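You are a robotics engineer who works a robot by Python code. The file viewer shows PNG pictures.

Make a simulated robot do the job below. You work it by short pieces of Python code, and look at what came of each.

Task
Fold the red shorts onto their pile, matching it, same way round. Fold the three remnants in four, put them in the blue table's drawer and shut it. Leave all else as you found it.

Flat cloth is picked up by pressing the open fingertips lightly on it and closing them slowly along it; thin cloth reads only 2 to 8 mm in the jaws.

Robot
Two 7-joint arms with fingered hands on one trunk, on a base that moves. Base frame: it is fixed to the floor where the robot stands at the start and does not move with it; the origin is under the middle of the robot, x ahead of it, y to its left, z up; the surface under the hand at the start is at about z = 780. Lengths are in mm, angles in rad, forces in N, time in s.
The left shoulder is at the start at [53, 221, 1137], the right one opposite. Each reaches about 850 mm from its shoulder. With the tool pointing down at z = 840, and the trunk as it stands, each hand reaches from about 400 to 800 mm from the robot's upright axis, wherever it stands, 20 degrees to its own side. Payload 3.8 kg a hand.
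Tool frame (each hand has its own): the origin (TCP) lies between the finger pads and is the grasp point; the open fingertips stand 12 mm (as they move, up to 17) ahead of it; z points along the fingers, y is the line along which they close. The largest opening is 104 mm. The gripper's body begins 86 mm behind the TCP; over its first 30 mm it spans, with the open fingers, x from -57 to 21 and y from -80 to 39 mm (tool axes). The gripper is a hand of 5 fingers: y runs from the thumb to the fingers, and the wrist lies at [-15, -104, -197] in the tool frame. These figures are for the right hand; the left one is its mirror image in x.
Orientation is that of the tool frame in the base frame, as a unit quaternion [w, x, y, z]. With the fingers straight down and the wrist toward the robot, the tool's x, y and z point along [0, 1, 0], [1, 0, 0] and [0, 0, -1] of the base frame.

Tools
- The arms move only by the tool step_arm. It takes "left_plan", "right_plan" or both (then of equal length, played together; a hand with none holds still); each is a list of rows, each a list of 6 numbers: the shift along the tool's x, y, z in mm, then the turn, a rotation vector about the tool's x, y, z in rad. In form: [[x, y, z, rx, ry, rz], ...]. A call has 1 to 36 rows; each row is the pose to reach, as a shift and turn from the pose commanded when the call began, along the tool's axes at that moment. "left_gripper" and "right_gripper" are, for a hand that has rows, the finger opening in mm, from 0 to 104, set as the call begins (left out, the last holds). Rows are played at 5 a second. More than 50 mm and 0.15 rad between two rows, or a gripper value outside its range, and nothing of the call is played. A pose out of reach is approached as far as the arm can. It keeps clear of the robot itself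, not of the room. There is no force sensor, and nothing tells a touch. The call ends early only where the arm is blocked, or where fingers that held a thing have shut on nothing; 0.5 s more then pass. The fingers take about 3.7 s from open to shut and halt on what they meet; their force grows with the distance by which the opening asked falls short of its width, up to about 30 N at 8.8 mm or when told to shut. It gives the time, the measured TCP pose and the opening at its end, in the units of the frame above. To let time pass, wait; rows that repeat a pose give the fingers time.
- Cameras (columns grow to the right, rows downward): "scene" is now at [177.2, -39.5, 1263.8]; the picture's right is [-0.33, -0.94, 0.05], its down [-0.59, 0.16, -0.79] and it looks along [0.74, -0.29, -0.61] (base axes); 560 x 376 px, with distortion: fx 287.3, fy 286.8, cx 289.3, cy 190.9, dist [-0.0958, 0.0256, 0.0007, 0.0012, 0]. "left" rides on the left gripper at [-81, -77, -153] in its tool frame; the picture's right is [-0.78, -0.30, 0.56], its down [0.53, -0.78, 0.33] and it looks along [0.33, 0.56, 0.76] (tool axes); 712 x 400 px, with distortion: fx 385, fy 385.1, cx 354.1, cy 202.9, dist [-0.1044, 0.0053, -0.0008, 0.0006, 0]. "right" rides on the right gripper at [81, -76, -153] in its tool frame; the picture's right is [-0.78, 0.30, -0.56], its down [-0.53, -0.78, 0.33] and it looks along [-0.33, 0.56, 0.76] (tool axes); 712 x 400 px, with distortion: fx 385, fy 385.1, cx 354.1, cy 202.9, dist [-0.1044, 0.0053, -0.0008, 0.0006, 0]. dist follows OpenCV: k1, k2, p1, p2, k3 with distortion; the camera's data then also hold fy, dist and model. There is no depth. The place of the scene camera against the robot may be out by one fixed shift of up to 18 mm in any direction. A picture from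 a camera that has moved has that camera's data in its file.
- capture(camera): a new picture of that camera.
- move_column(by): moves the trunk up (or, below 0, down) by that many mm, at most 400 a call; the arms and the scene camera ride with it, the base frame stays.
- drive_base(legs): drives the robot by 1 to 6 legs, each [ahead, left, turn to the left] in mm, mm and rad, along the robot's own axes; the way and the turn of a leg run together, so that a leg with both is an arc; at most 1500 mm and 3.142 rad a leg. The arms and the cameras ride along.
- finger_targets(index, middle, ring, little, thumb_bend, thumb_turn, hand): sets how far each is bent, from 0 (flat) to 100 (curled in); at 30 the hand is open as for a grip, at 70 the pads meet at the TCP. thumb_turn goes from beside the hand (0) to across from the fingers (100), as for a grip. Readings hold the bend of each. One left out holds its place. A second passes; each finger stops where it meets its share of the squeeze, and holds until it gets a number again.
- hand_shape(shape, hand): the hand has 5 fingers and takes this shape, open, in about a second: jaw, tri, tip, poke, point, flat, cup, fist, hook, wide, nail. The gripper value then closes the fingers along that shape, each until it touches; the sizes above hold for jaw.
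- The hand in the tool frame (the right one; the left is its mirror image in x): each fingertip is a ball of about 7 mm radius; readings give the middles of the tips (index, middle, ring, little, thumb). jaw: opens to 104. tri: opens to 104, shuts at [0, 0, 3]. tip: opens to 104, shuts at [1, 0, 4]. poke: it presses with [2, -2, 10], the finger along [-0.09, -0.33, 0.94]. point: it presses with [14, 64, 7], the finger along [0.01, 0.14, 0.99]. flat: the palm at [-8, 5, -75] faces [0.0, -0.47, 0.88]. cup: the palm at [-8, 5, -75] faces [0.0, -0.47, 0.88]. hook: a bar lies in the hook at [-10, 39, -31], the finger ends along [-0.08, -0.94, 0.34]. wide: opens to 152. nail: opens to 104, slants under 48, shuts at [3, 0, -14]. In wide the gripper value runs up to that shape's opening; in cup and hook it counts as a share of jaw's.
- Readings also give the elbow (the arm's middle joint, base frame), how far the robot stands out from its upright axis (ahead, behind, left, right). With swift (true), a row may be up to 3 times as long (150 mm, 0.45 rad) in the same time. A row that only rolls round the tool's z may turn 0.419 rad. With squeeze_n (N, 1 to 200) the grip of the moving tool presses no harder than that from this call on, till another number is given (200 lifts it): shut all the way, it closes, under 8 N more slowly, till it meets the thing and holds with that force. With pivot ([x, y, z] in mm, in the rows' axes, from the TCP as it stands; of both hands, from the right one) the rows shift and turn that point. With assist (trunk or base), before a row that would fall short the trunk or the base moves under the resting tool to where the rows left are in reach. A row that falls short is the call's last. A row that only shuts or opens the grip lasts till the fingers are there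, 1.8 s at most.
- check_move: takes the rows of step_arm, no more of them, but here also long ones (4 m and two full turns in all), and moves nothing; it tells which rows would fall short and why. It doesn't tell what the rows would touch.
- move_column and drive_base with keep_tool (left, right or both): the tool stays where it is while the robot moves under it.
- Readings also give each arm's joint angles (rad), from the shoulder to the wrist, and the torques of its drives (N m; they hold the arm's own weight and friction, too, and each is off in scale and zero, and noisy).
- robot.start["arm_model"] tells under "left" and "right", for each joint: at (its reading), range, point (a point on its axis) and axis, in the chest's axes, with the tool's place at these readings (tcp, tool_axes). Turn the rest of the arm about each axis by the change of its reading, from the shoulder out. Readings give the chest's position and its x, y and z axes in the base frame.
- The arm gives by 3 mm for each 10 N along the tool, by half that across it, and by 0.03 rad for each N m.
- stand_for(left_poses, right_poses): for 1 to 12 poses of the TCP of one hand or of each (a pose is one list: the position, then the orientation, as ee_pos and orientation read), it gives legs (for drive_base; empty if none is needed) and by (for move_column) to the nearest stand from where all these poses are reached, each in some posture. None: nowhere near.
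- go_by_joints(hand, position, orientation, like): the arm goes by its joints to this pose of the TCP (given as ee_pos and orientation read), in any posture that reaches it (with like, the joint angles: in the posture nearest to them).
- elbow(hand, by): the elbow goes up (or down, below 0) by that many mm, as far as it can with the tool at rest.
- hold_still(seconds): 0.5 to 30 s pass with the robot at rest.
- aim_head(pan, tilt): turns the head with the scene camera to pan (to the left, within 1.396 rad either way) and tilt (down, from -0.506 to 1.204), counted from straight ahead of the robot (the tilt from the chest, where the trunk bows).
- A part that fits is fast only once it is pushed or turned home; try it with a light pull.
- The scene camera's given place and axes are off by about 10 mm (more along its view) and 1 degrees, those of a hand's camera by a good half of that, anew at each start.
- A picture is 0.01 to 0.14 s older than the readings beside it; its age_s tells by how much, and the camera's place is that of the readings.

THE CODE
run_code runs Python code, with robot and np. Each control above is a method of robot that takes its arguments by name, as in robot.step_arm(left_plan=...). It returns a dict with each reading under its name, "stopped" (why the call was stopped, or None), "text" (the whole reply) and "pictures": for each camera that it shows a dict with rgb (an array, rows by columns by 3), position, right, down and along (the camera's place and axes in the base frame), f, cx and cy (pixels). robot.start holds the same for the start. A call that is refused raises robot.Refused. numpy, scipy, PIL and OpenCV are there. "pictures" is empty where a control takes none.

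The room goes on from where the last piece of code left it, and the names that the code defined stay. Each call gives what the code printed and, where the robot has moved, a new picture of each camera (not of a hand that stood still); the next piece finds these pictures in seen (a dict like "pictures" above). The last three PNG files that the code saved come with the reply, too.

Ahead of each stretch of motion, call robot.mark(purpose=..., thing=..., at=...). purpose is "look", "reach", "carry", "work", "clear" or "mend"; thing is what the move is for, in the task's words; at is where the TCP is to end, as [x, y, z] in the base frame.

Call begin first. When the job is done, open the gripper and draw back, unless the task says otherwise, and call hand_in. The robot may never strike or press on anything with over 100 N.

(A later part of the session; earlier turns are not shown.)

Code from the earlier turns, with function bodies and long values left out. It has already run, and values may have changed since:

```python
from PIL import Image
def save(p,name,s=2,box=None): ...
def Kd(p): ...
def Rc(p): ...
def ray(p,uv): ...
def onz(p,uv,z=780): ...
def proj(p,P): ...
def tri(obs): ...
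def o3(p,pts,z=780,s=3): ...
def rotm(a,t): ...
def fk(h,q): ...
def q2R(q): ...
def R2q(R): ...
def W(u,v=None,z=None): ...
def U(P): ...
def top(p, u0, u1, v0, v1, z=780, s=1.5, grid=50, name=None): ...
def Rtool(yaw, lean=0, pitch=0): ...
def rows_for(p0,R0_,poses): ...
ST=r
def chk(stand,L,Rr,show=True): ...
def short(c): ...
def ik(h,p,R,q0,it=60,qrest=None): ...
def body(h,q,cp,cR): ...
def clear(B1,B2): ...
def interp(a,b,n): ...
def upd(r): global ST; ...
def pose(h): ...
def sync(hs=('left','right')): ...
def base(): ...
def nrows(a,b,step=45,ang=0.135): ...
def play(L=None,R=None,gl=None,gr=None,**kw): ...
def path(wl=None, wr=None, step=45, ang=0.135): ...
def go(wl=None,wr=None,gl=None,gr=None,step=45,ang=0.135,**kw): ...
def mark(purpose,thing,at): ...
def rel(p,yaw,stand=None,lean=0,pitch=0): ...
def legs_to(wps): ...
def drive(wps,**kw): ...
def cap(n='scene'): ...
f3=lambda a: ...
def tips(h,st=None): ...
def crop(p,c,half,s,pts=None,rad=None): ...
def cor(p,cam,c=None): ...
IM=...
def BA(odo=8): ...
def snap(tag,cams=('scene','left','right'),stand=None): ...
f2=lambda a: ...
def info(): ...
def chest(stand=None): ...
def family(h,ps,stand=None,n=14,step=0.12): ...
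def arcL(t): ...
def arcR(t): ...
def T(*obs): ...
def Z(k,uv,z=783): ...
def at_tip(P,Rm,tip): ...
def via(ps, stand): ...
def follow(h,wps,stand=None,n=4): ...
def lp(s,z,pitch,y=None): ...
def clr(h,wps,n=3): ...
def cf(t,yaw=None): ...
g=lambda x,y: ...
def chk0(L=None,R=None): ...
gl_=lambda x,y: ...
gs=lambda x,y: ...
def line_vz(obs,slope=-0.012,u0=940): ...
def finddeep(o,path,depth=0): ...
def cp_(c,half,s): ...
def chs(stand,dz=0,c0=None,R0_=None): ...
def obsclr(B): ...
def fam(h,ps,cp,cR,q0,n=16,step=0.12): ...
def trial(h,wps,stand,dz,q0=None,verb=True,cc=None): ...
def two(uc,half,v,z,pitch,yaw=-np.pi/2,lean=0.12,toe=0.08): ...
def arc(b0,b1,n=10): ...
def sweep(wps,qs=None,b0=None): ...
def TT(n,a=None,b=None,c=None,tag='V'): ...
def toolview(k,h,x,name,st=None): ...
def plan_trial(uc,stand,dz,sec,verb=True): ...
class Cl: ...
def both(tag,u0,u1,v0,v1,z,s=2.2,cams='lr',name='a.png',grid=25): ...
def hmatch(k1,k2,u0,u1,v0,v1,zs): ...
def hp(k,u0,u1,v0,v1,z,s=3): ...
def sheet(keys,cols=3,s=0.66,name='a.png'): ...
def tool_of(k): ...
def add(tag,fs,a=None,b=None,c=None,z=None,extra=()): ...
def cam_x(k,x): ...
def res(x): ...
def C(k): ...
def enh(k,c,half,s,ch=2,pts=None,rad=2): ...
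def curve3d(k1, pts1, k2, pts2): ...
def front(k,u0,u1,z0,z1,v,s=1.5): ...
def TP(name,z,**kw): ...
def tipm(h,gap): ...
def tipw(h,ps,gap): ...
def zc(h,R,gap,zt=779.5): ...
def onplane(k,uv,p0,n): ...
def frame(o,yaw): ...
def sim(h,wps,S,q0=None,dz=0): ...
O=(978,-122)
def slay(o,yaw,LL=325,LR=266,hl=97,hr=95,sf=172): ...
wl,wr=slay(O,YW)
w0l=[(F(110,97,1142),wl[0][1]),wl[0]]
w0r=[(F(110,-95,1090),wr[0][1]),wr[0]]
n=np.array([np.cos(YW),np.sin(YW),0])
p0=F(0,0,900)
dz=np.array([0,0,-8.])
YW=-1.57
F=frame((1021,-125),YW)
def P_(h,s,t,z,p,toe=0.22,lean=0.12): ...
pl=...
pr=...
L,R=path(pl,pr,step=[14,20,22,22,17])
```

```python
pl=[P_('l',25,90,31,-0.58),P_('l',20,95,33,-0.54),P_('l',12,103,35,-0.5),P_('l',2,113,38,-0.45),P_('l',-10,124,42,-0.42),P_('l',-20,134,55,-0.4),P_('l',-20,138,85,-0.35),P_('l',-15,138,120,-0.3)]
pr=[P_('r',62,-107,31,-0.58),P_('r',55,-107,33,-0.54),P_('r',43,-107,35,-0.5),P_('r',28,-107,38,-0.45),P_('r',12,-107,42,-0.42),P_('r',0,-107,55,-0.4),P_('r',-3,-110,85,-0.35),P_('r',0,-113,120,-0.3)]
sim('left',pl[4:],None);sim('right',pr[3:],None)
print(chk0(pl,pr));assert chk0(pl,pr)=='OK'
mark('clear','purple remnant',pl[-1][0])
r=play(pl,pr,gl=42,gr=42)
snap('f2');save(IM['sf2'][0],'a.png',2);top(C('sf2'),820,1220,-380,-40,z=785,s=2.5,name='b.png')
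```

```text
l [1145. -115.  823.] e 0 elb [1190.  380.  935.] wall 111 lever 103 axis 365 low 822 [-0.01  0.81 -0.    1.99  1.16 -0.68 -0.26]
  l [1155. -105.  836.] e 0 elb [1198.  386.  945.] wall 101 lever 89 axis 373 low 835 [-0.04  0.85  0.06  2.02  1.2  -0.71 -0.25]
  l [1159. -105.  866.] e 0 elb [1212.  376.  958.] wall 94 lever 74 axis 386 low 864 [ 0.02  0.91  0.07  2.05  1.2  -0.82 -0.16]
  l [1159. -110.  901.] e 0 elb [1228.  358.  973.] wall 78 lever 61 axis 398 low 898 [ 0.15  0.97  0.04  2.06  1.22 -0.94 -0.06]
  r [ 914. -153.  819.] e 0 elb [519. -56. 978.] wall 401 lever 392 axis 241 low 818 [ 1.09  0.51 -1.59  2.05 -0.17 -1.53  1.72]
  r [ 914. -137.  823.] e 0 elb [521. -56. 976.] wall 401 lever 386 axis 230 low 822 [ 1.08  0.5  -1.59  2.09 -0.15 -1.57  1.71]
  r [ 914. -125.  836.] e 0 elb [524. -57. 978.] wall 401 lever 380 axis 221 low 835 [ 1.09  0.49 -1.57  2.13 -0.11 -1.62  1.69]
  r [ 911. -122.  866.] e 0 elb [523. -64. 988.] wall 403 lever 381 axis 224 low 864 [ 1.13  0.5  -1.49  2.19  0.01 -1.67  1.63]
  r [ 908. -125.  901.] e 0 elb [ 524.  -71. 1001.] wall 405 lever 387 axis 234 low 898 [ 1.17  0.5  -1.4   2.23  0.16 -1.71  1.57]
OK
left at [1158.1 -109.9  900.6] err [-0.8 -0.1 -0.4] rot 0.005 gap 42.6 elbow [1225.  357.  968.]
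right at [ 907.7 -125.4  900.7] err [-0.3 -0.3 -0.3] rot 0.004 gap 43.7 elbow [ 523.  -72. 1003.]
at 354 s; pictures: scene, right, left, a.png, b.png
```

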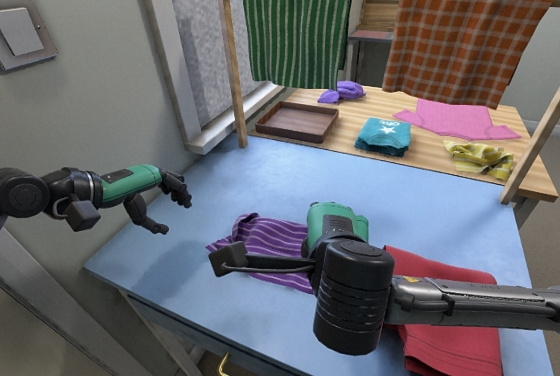

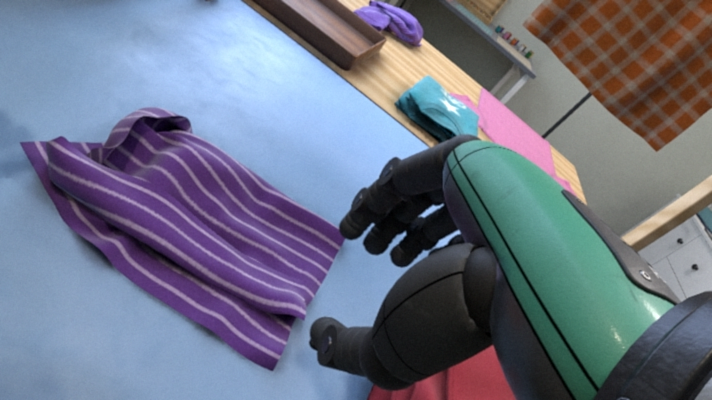

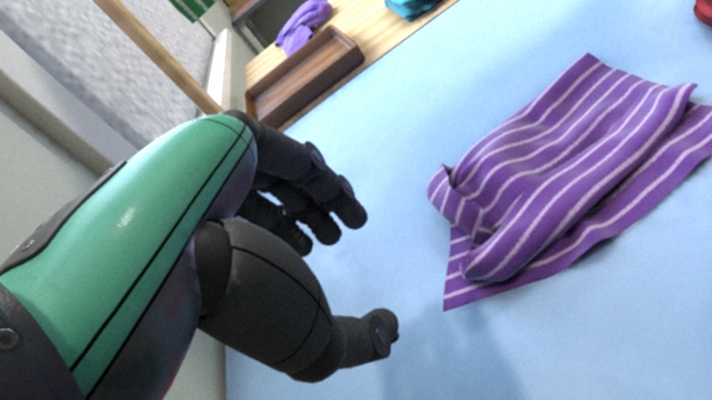

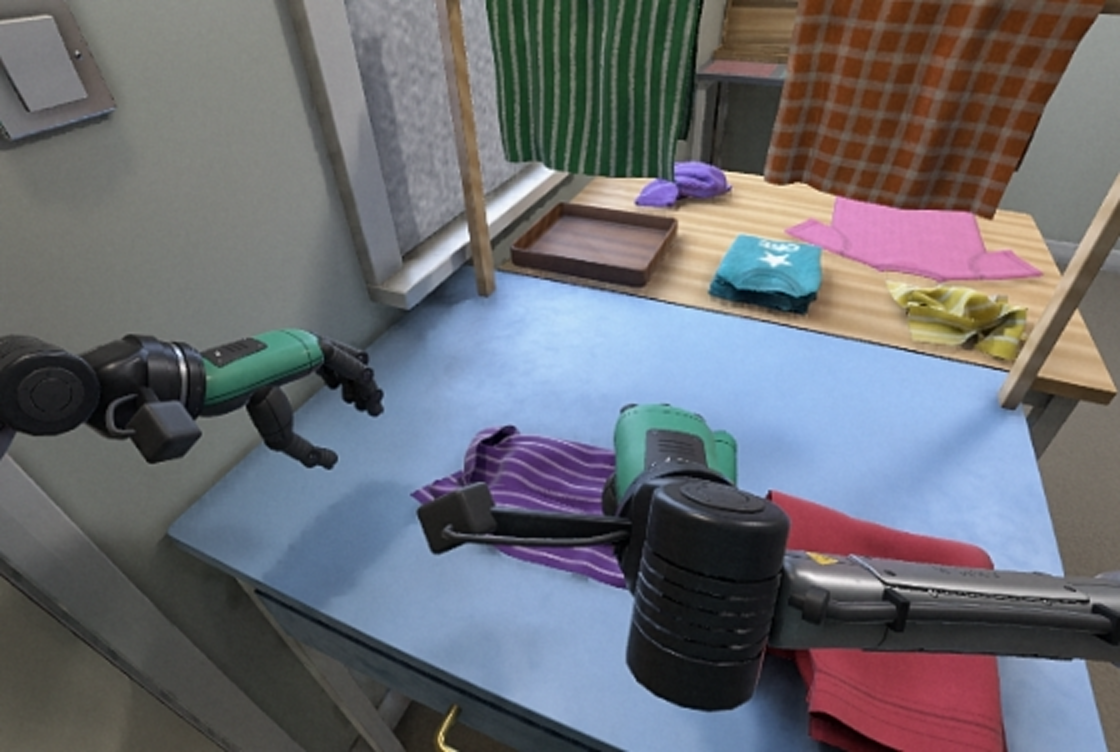

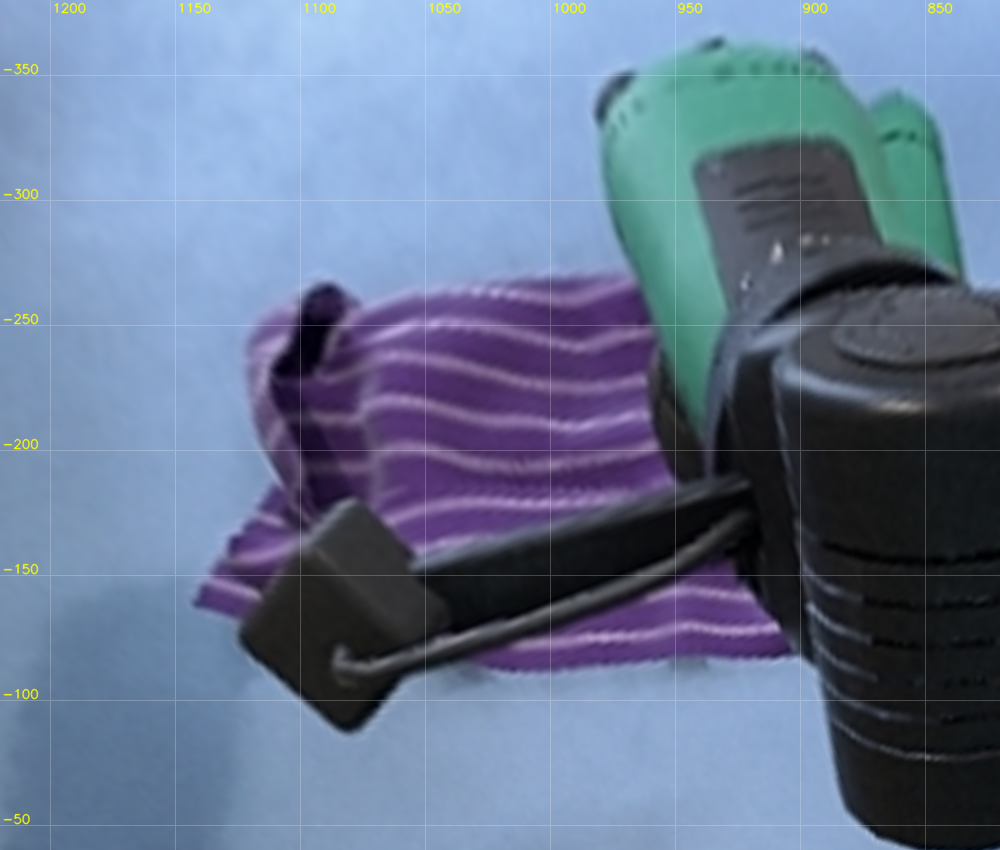

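```python
Image.fromarray(np.vstack([top(C('rf2'),870,1180,-300,-90,z=788,s=3),top(C('lf2'),870,1180,-300,-90,z=788,s=3)])).save('a.png')
Image.fromarray(enh('rf2',(185,235),(175,140),4)).save('b.png')
Image.fromarray(enh('lf2',(567,182),(145,135),4)).save('c.png')
```

```text
at 354 s; pictures: a.png, b.png, c.png
```

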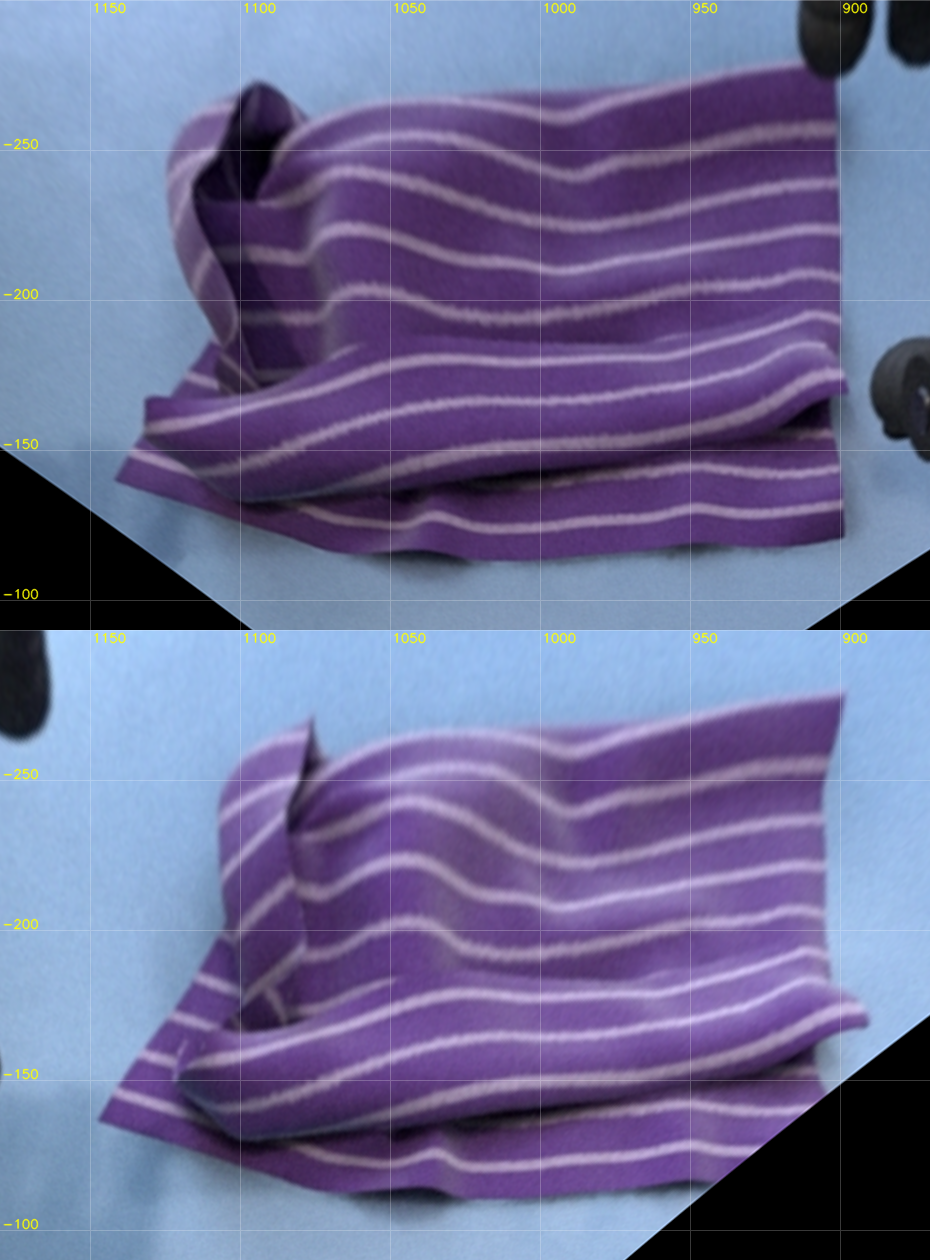

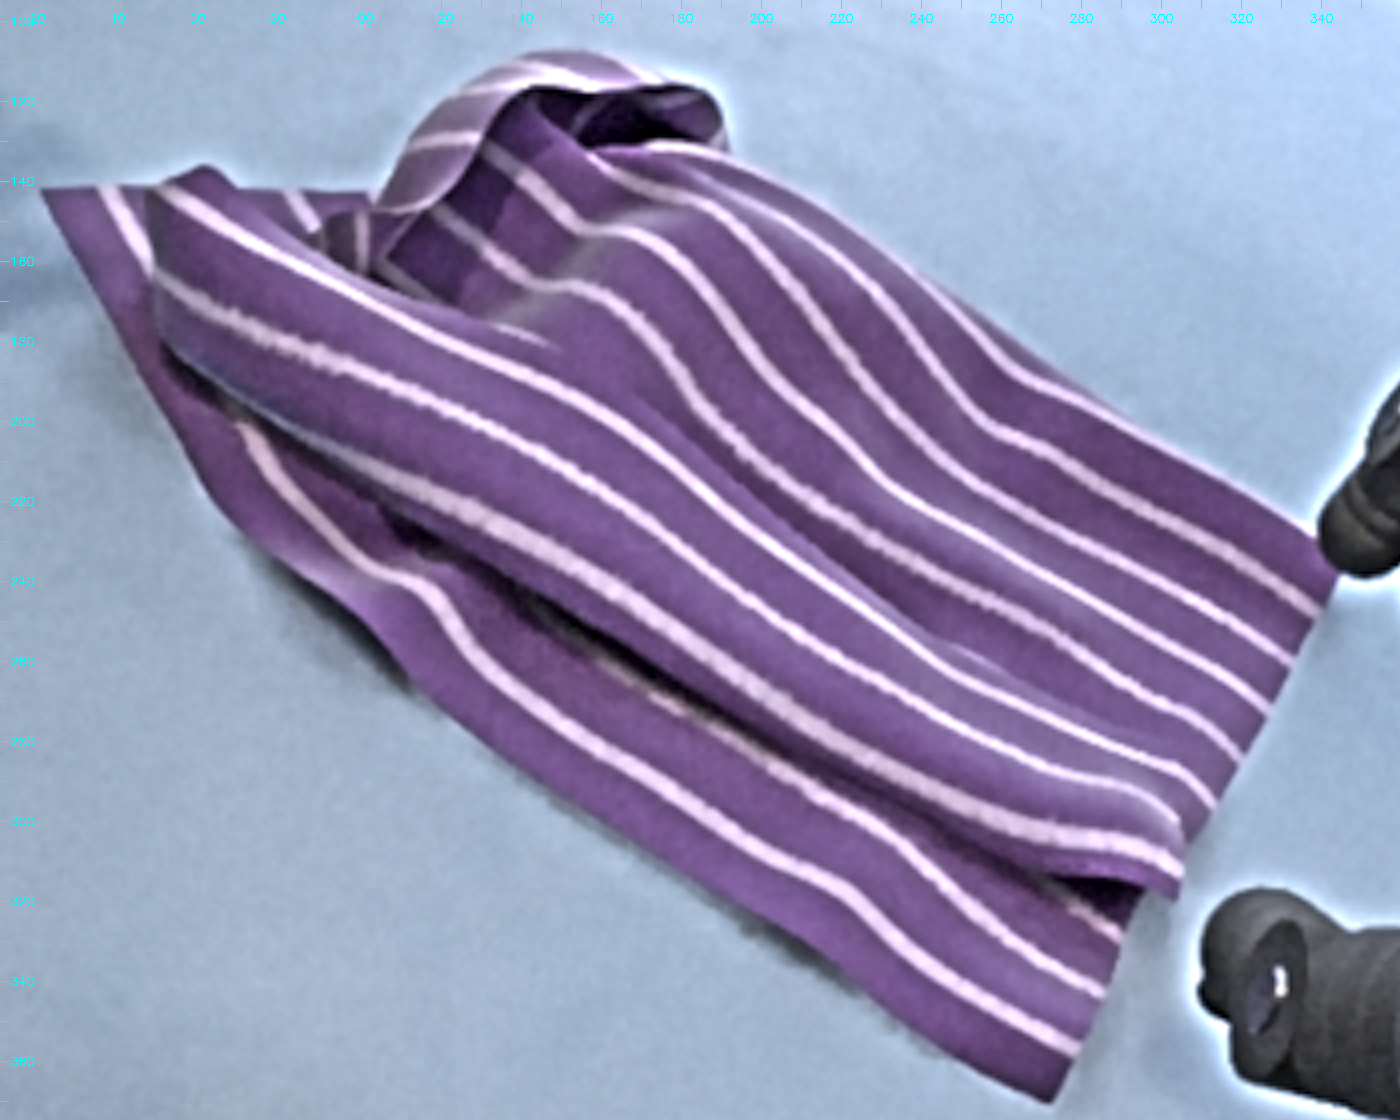

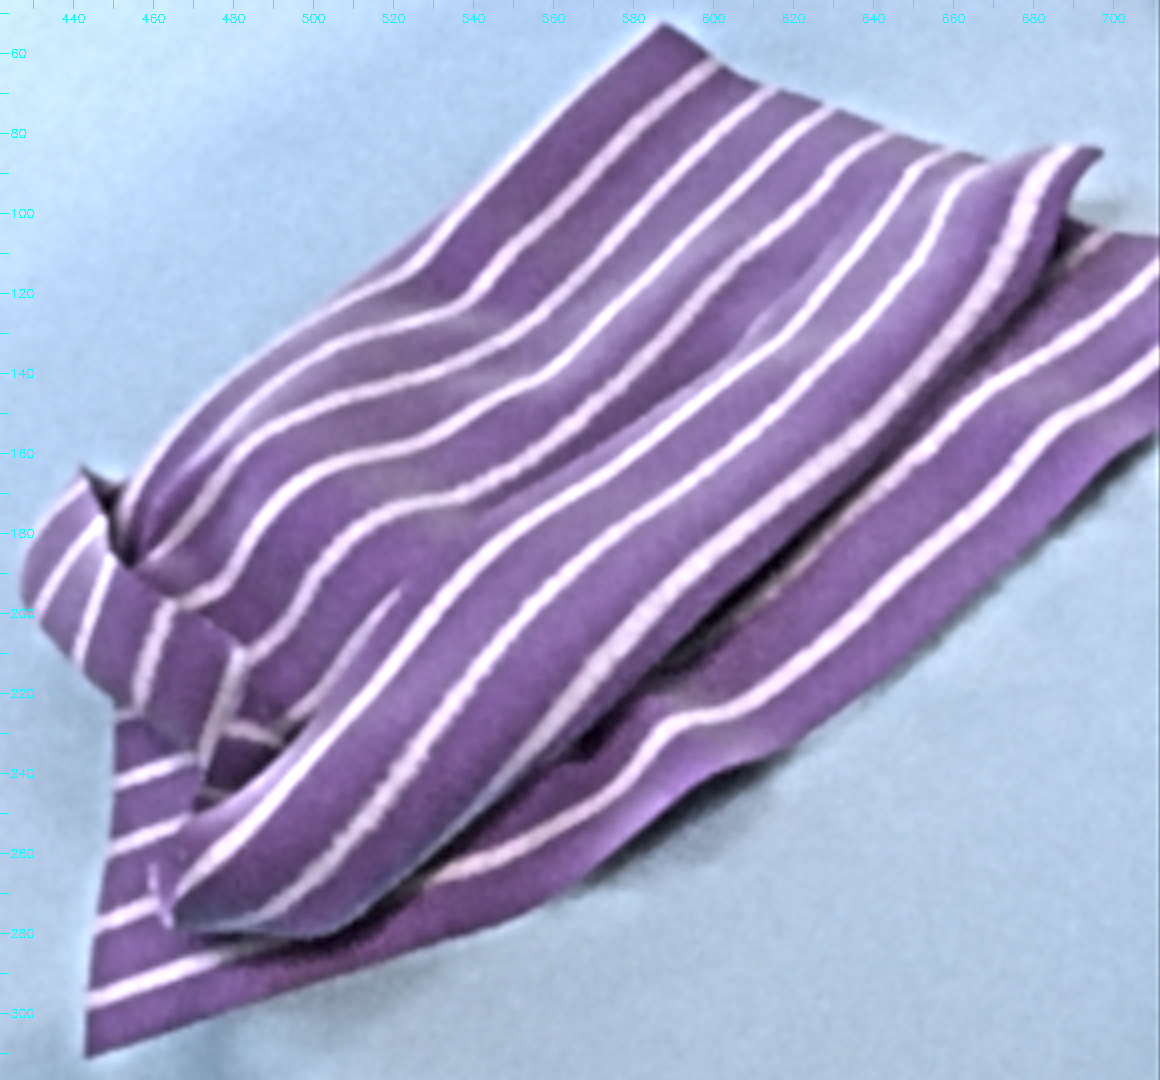

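```python
b_=cp_((185,235),(175,140),4);c_=cp_((567,182),(145,135),4)
TT('K left',None,(41,190),(86,1058),tag='f2');TT('flap tip',None,(205,166),(150,862),tag='f2');TT('flap R',None,(1178,895),(1103,152),tag='f2')
print(Z('rf2',b_(41,190),781),Z('lf2',c_(86,1058),781),Z('sf2',(206,247),781),Z('rf2',b_(1055,1104),781),Z('sf0',(318,294.5),781))
RL=Rtool(-2.3,-0.03,-0.03);RR=Rtool(-1.15,0.03,-0.03)
def at_thumb(h,R,gap,p,dz=0):
    t=(tipm(h,gap)@R.T)[4];return np.array([p[0]-t[0],p[1]-t[1],zc(h,R,gap)+dz])
gL=at_thumb('left',RL,25,(1134,-138));gR=at_thumb('right',RR,25,(909,-126))
print(tipw('left',(gL,RL),25).round(1),tipw('right',(gR,RR),25).round(1))
wl=[(gL+[17,36,45],RL),(gL+[15,33,7],RL),(gL+[0,0,6],RL),(gL,RL)]
wr=[(gR+[-8,26,45],RR),(gR+[-7,22,7],RR),(gR+[0,0,6],RR),(gR,RR)]
sim('left',wl,None);sim('right',wr,None)
```

```text
K left [1148.5 -144.   778.8] [1.3, 1.3]
flap tip [1118.4 -154.   803.7] [1.6, 1.6]
flap R [ 899.1 -162.5  797.1] [1.3, 1.3]
[[1147.3 -144.2  781. ]] [[1148. -141.  781.]] [[1142.5 -141.3  781. ]] [[ 896.8 -125.2  781. ]] [[ 894.3 -123.7  781. ]]
[[1103.2 -164.2  785. ]
 [1115.7 -175.3  785.1]
 [1127.8 -186.7  788.3]
 [1138.  -197.3  800.7]
 [1134.  -138.   785.3]] [[ 930.4 -160.3  785. ]
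 [ 915.1 -167.1  785.1]
 [ 900.1 -174.2  788.3]
 [ 887.2 -181.2  800.7]
 [ 909.  -126.   785.3]]
  l [1138. -117.  834.] e 0 elb [1227.  276.  971.] wall 79 lever 39 axis 395 low 827 [ 0.58  0.87 -0.38  1.73  1.39 -1.27 -0.66]
  l [1136. -120.  796.] e 0 elb [1219.  276.  959.] wall 87 lever 51 axis 387 low 789 [ 0.55  0.83 -0.41  1.67  1.36 -1.21 -0.72]
  l [1121. -153.  795.] e 0 elb [1205.  243.  953.] wall 101 lever 65 axis 377 low 788 [ 0.66  0.74 -0.47  1.57  1.3  -1.23 -0.71]
  l [1121. -153.  789.] e 0 elb [1204.  243.  952.] wall 102 lever 67 axis 375 low 782 [ 0.65  0.73 -0.48  1.56  1.3  -1.22 -0.72]
  r [ 909. -118.  834.] e 0 elb [520. -69. 999.] wall 401 lever 390 axis 281 low 827 [ 1.16  0.52 -1.4   2.08  0.44 -1.52  1.35]
  r [ 910. -122.  796.] e 0 elb [518. -62. 988.] wall 400 lever 394 axis 285 low 789 [ 1.12  0.52 -1.45  2.01  0.37 -1.44  1.36]
  r [ 917. -144.  795.] e 0 elb [524. -65. 991.] wall 393 lever 398 axis 308 low 788 [ 1.13  0.5  -1.43  1.94  0.39 -1.39  1.33]
  r [ 917. -144.  789.] e 0 elb [524. -64. 989.] wall 393 lever 398 axis 308 low 782 [ 1.13  0.5  -1.44  1.93  0.38 -1.38  1.33]
at 354 s; pictures: none, as the robot has not moved
```

```python
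gL=at_thumb('left',RL,25,(1137,-143));gR=at_thumb('right',RR,25,(908,-128))
wl=[(gL+[17,42,45],RL),(gL+[15,40,8],RL),(gL+[0,0,6.5],RL)]
wr=[(gR+[-8,28,45],RR),(gR+[-7,25,8],RR),(gR+[0,0,6.5],RR)]
L,R=path(wl,wr,step=[30,14,11]);assert chk0(L,R)=='OK'
mark('mend','purple remnant',gL)
r=play(L,R,gl=25,gr=25)
snap('f3')
Image.fromarray(np.hstack([enh('lf3',(400,270),(110,110),4),enh('rf3',(310,270),(110,110),4)])).save('a.png')
save(IM['sf3'][0],'b.png',5,(170,180,390,320))
```

```text
left at [1123.3 -157.8  795.6] err [-0.5  0.1  0.4] rot 0.004 gap 24.6 elbow [1203.  237.  953.]
right at [ 915.5 -146.6  794.7] err [-0.6 -0.4 -0.5] rot 0.006 gap 25.8 elbow [521. -66. 992.]
at 357 s; pictures: scene, right, left, a.png, b.png
```

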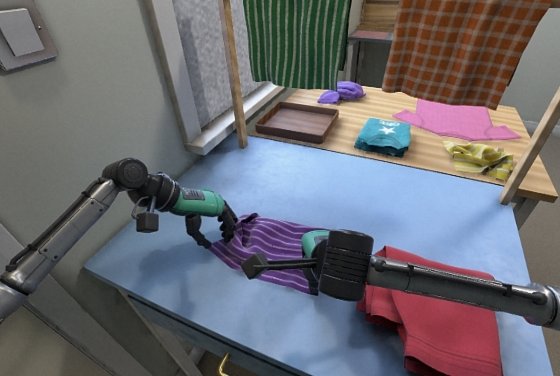

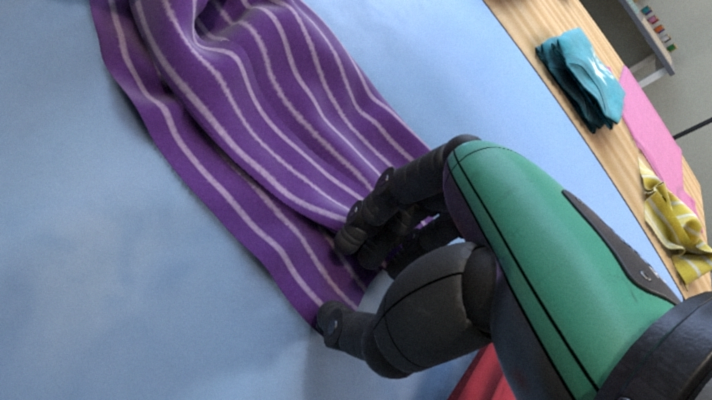

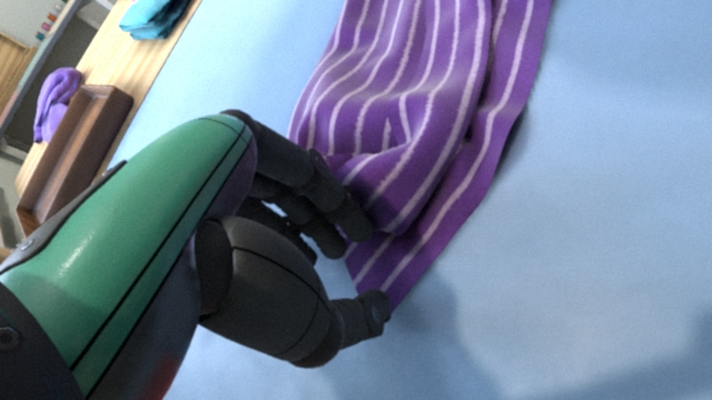

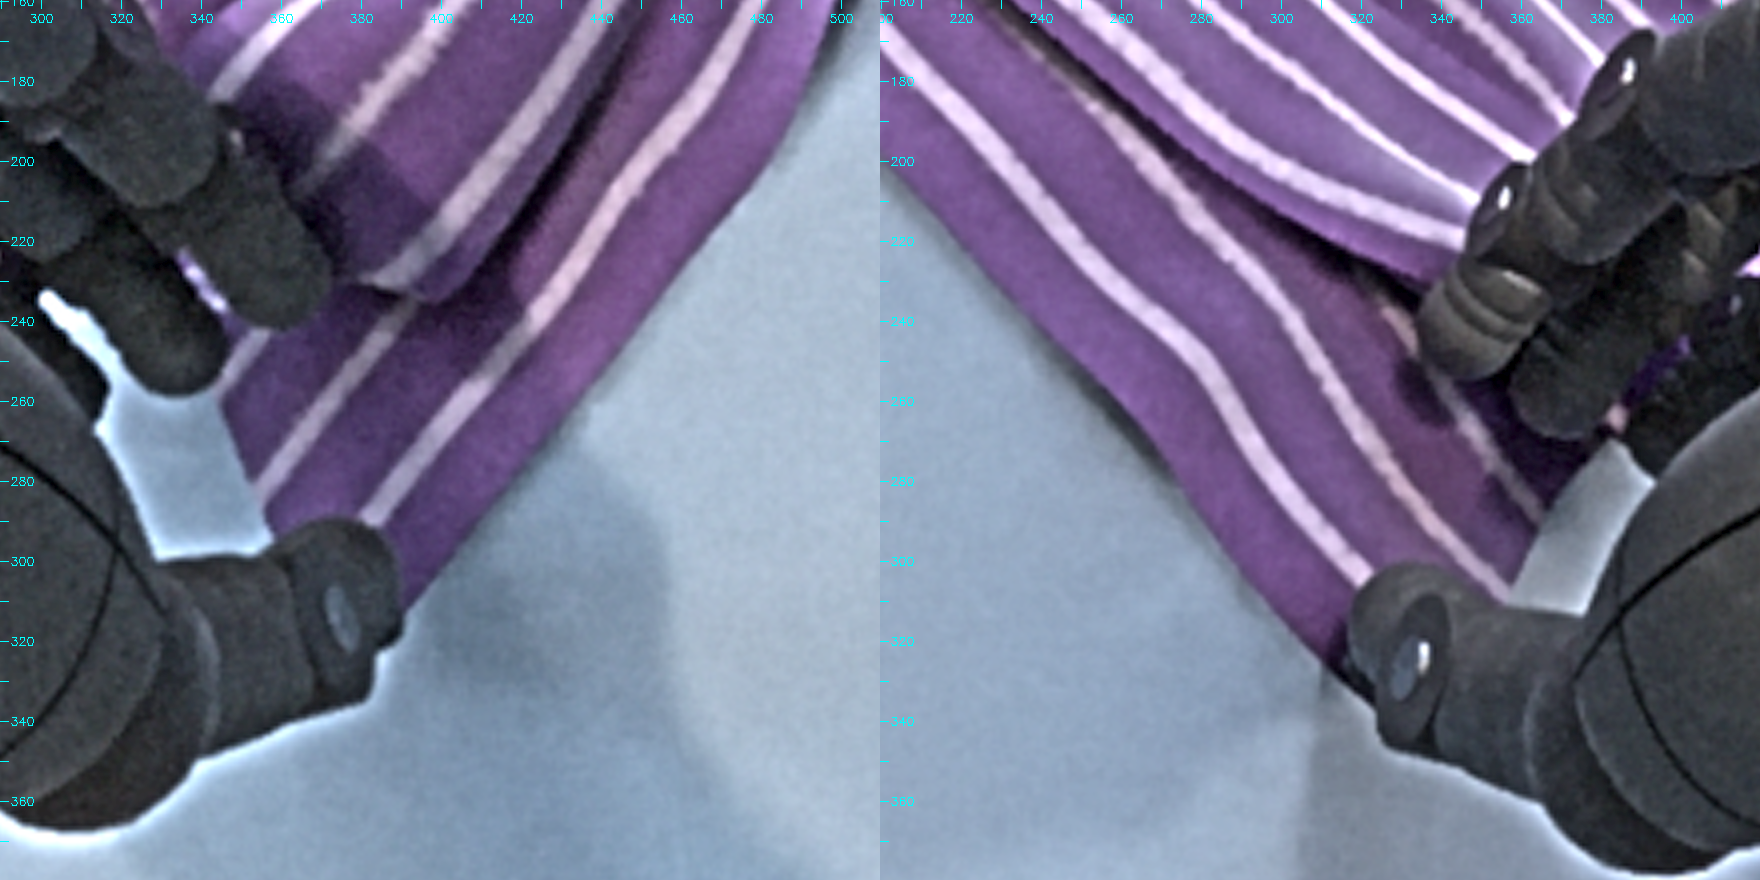

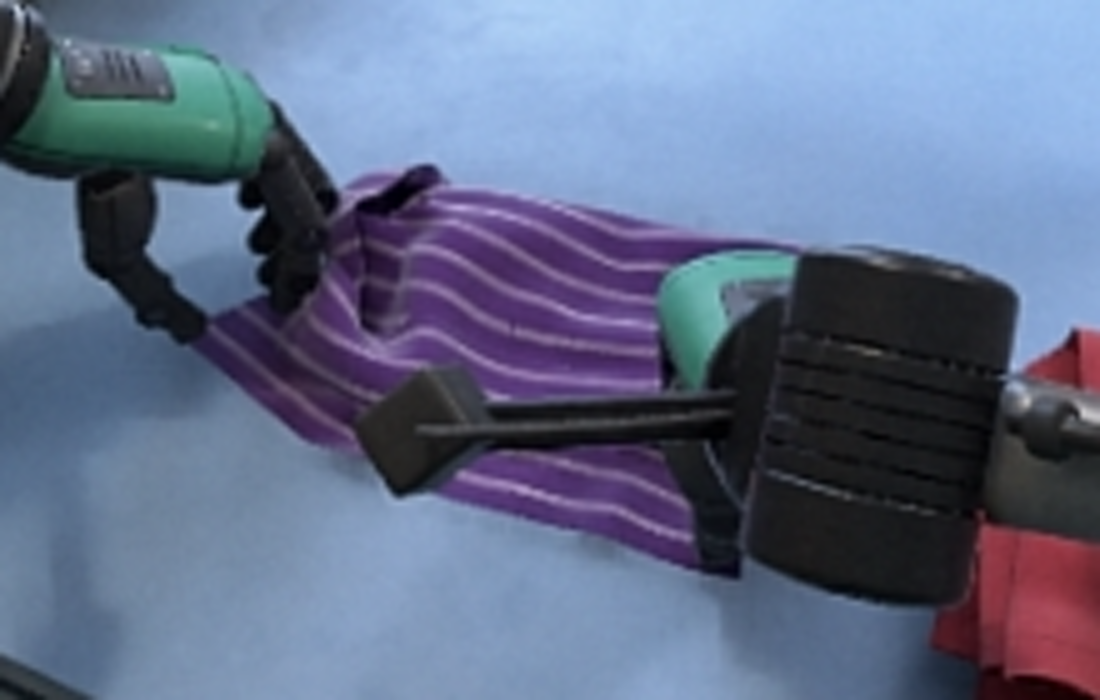

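```python
gL2=gL+[1.5,2.5,0];gR2=gR+[0,1,0]
mark('mend','purple remnant',gL2)
r=play([(gL2+[0,0,2.5],RL),(gL2,RL)],[(gR2+[0,0,2.5],RR),(gR2,RR)])
r=play([(gL2,RL)]*6,[(gR2,RR)]*6,gl=0,gr=0)
snap('f4')
RL2=Rtool(-2.15,-0.05,-0.1);RR2=Rtool(-1.15,0.05,-0.1)
L,R=path([(gL2+[0,0,14],RL),(gL2+[0,8,60],RL2)],[(gR2+[0,0,14],RR),(gR2+[0,-6,60],RR2)],step=[7,16])
r=play(L,R)
snap('f5')
Image.fromarray(np.vstack([np.hstack([enh('l'+t,(400,270),(110,100),3),enh('r'+t,(310,270),(110,100),3)]) for t in('f4','f5')])).save('a.png')
save(IM['sf5'][0],'b.png',5,(170,160,390,320))
```

```text
left at [1125.2 -155.7  789.4] err [-0.1 -0.3  0.7] rot 0.006 gap 24.6 elbow [1203.  240.  952.]
right at [ 916.2 -145.9  789.9] err [ 0.1 -0.7  1.2] rot 0.006 gap 26.2 elbow [522. -64. 990.]
left at [1124.5 -155.6  788.8] err [-0.8 -0.2  0.1] rot 0.006 gap 0.0 elbow [1203.  240.  952.]
right at [ 915.8 -146.6  790.7] err [-0.2 -1.3  2. ] rot 0.008 gap 0.0 elbow [522. -64. 990.]
left at [1124.6 -147.5  848. ] err [-0.7 -0.1 -0.7] rot 0.004 gap 0.0 elbow [1217.  264.  961.]
right at [ 915.7 -151.8  848.8] err [-0.4 -0.6  0.1] rot 0.003 gap 0.0 elbow [ 515.  -73. 1008.]
at 363 s; pictures: scene, right, left, a.png, b.png
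```

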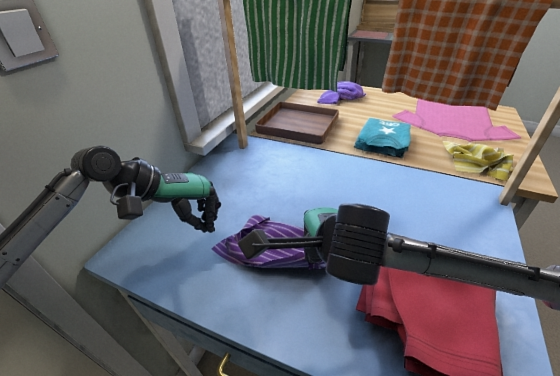

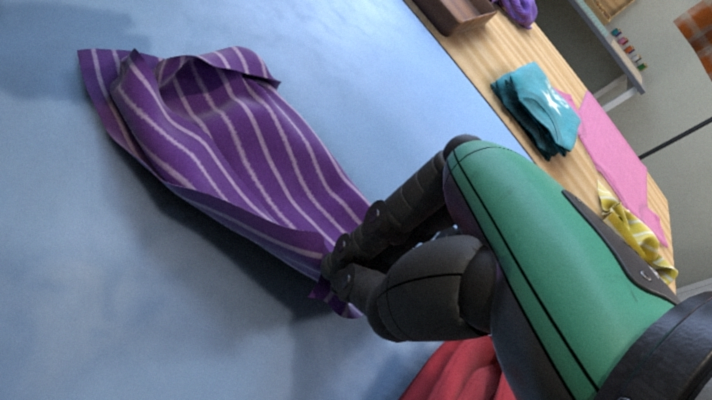

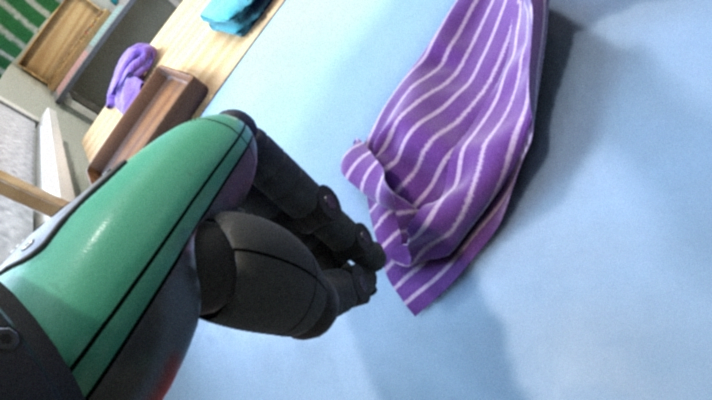

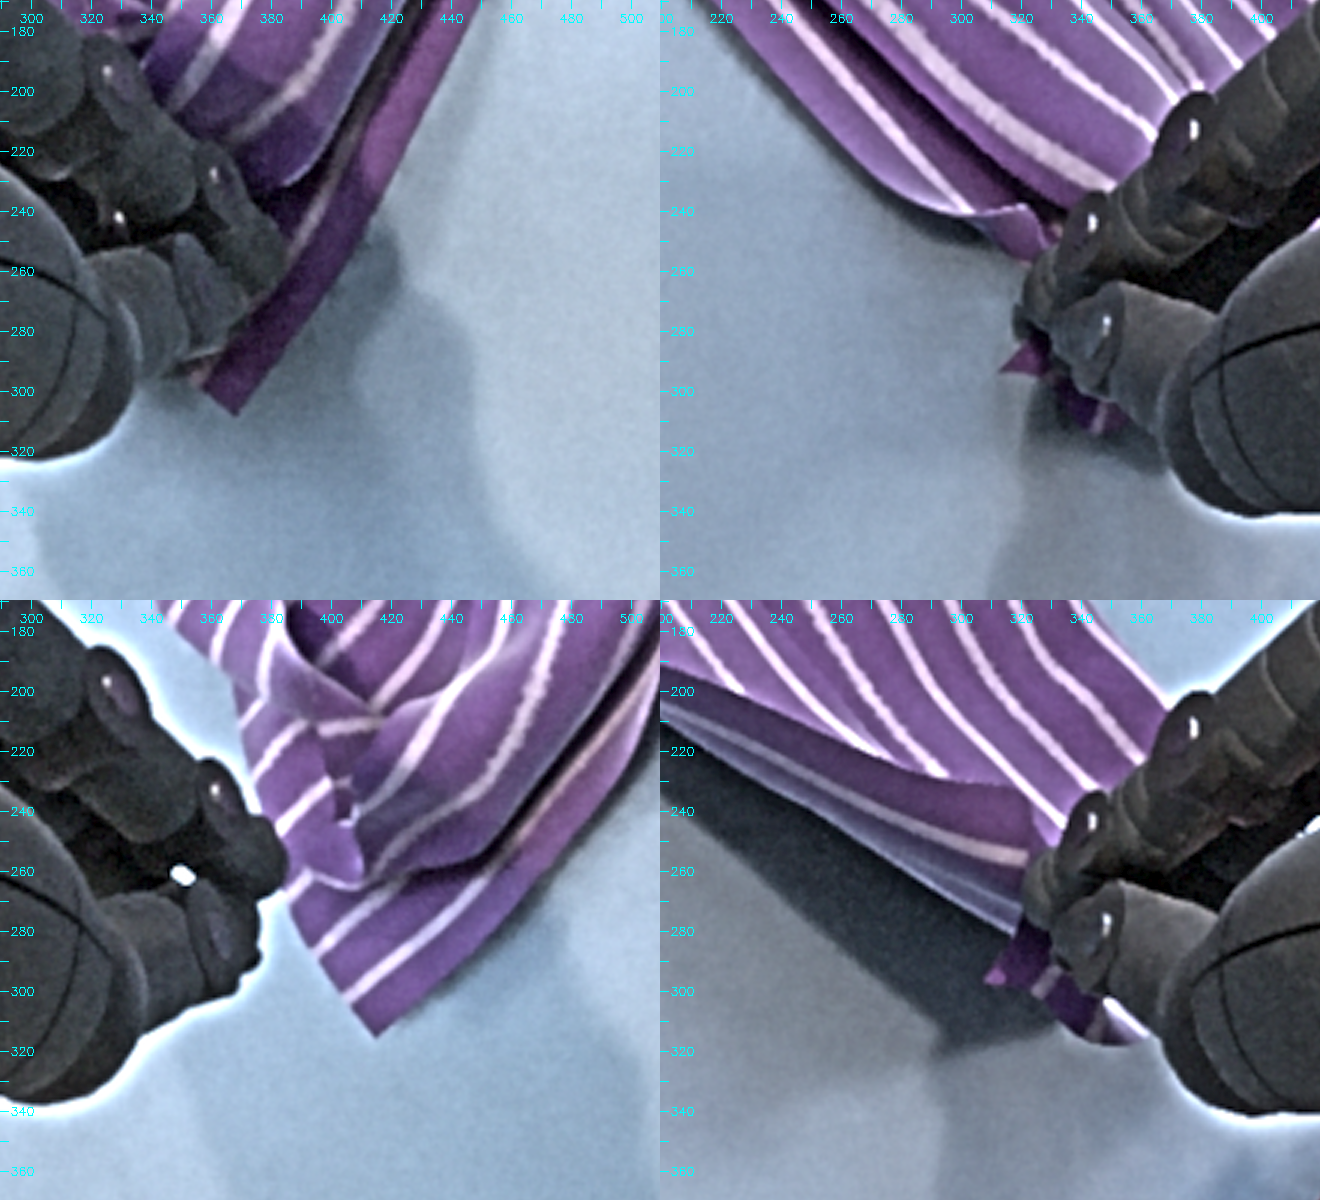

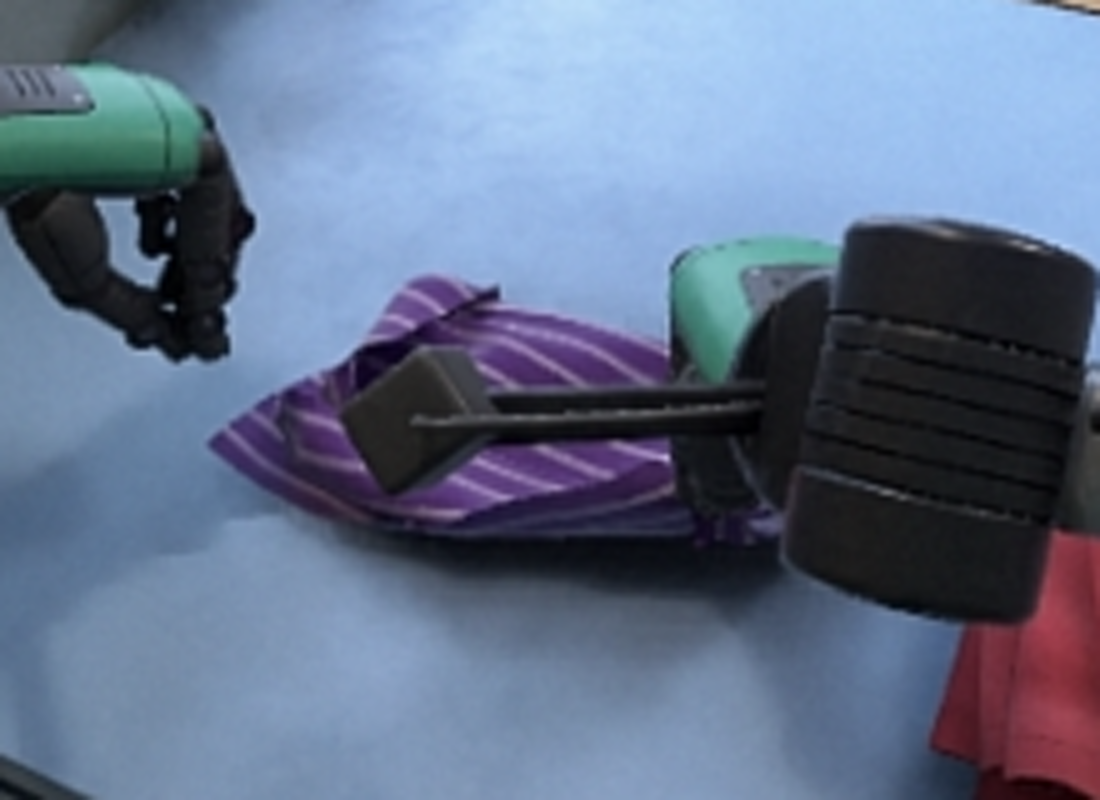

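```python
print(ST['left_fingertips'],ST['right_fingertips'])
Image.fromarray(np.hstack([top(C('rf5'),1040,1180,-260,-100,z=781,s=4,grid=20),top(C('lf5'),1040,1180,-260,-100,z=781,s=4,grid=20)])).save('a.png')
print(T(('lf5',(415,315)),('rf5',(78.5,50.5)),('sf5',(211.5,249))))
Image.fromarray(enh('rf5',(140,95),(90,70),6)).save('b.png')
```

```text
[[-7.8, 3.2, 4.9], [10.7, 3.7, 3.6], [28.3, 3.9, 0.9], [43.6, 5.5, -11.7], [1.8, -4.1, 1.4]] [[6.4, 2.7, 3.9], [-10.4, 0.9, 4.7], [-27.7, 0.7, -0.1], [-43.4, 2.2, -12.0], [0.1, -0.8, 0.5]]
(array([1133.9, -146.4,  777.2]), [0.7, 2.6, 2.0])
at 363 s; pictures: a.png, b.png
```

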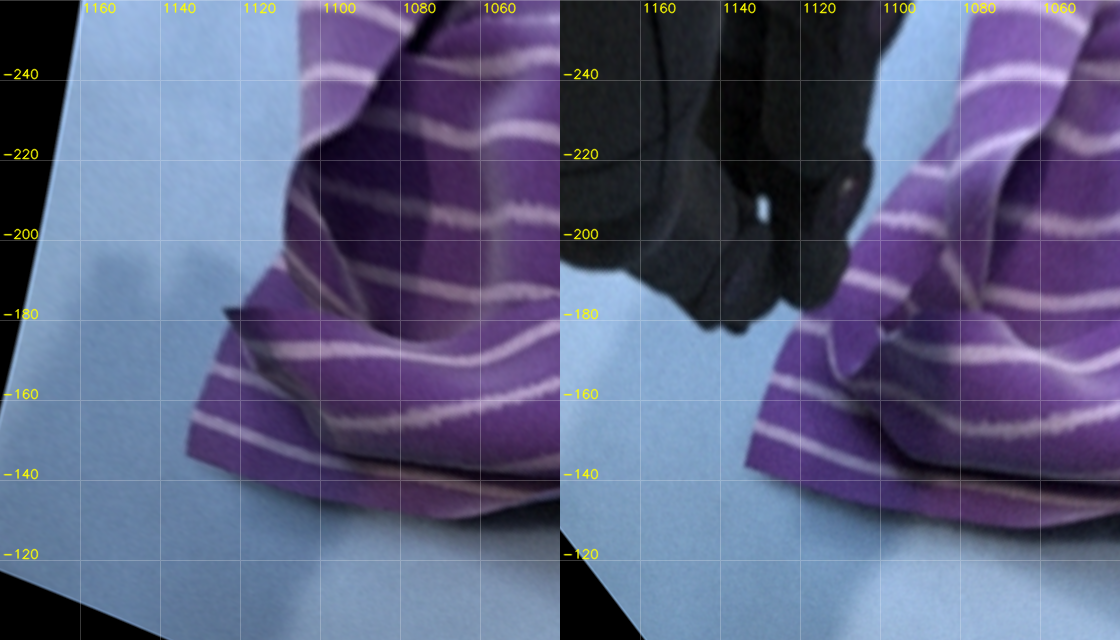

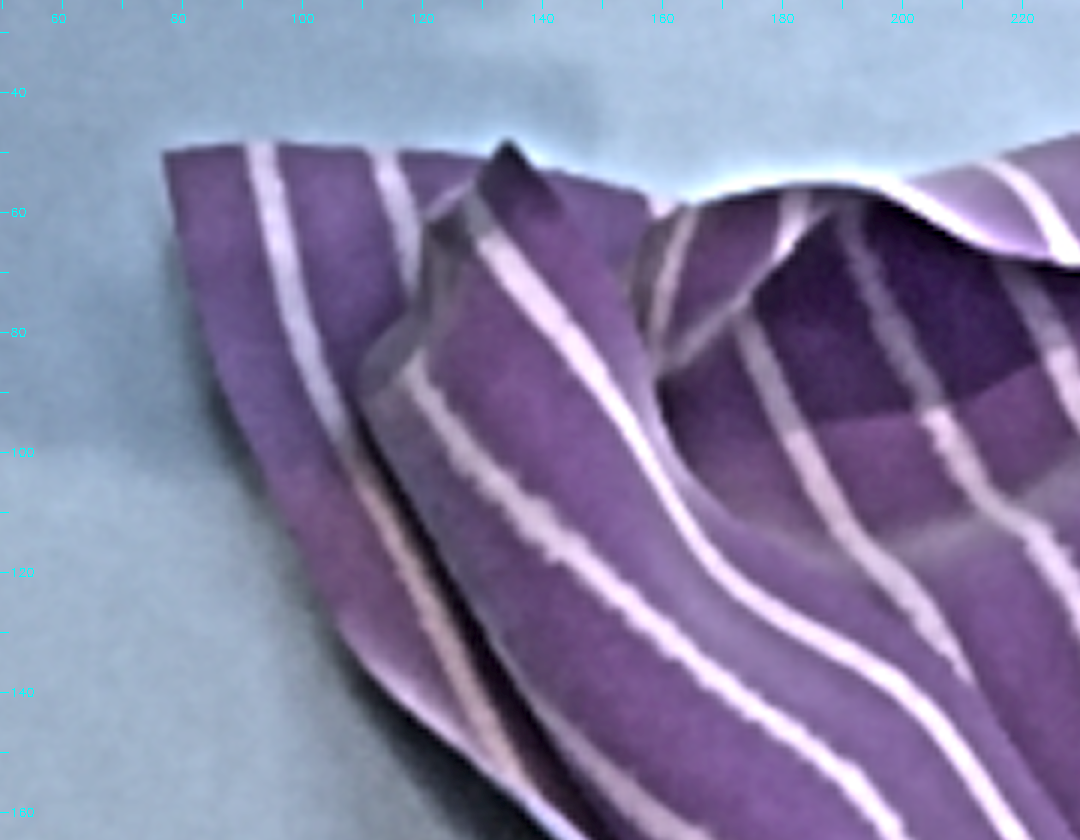

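```python
RL=Rtool(-2.08,-0.04,-0.06)
gL=at_thumb('left',RL,28,(1118,-143));gL[2]=786.8
print(tipw('left',(gL,RL),28).round(1))
wl=[(gL+[14,44,42],RL),(gL+[13,44,11],RL),(gL+[-1,-3,9],RL),(gL+[0,0,4],RL),(gL,RL)]
L,_=path(wl,None,step=[18,13,12,6,3]);assert chk0(L,None)=='OK'
mark('mend','purple remnant',gL)
r=play(L,None,gl=28)
snap('f6')
Image.fromarray(np.hstack([enh('lf6',(400,270),(110,100),4),enh('rf6',(110,100),(110,100),4)])).save('a.png');info()
```

```text
[[1092.3 -177.9  783.8]
 [1106.9 -186.   783.8]
 [1121.3 -194.4  786.8]
 [1133.8 -202.2  799.1]
 [1118.  -143.   782.7]]
left at [1107.8 -161.7  790.1] err [ 0.  -0.   3.3] rot 0.005 gap 28.6 elbow [1199.  255.  942.]
left tq [10.28, 3.1, 5.18, 3.79, 0.04, 0.42, 0.04] bend [60.0, 60.0, 62.0, 61.0, 59.0, 100.0] tipz [780.5 779.5 784.  795.4 779.5]
right tq [12.59, 0.43, 6.77, 3.52, -0.86, 0.28, -0.01] bend [70.0, 71.0, 72.0, 72.0, 72.0, 100.0] tipz [838.2 836.4 840.3 851.5 840.9]
at 367 s; pictures: scene, left, a.png
```

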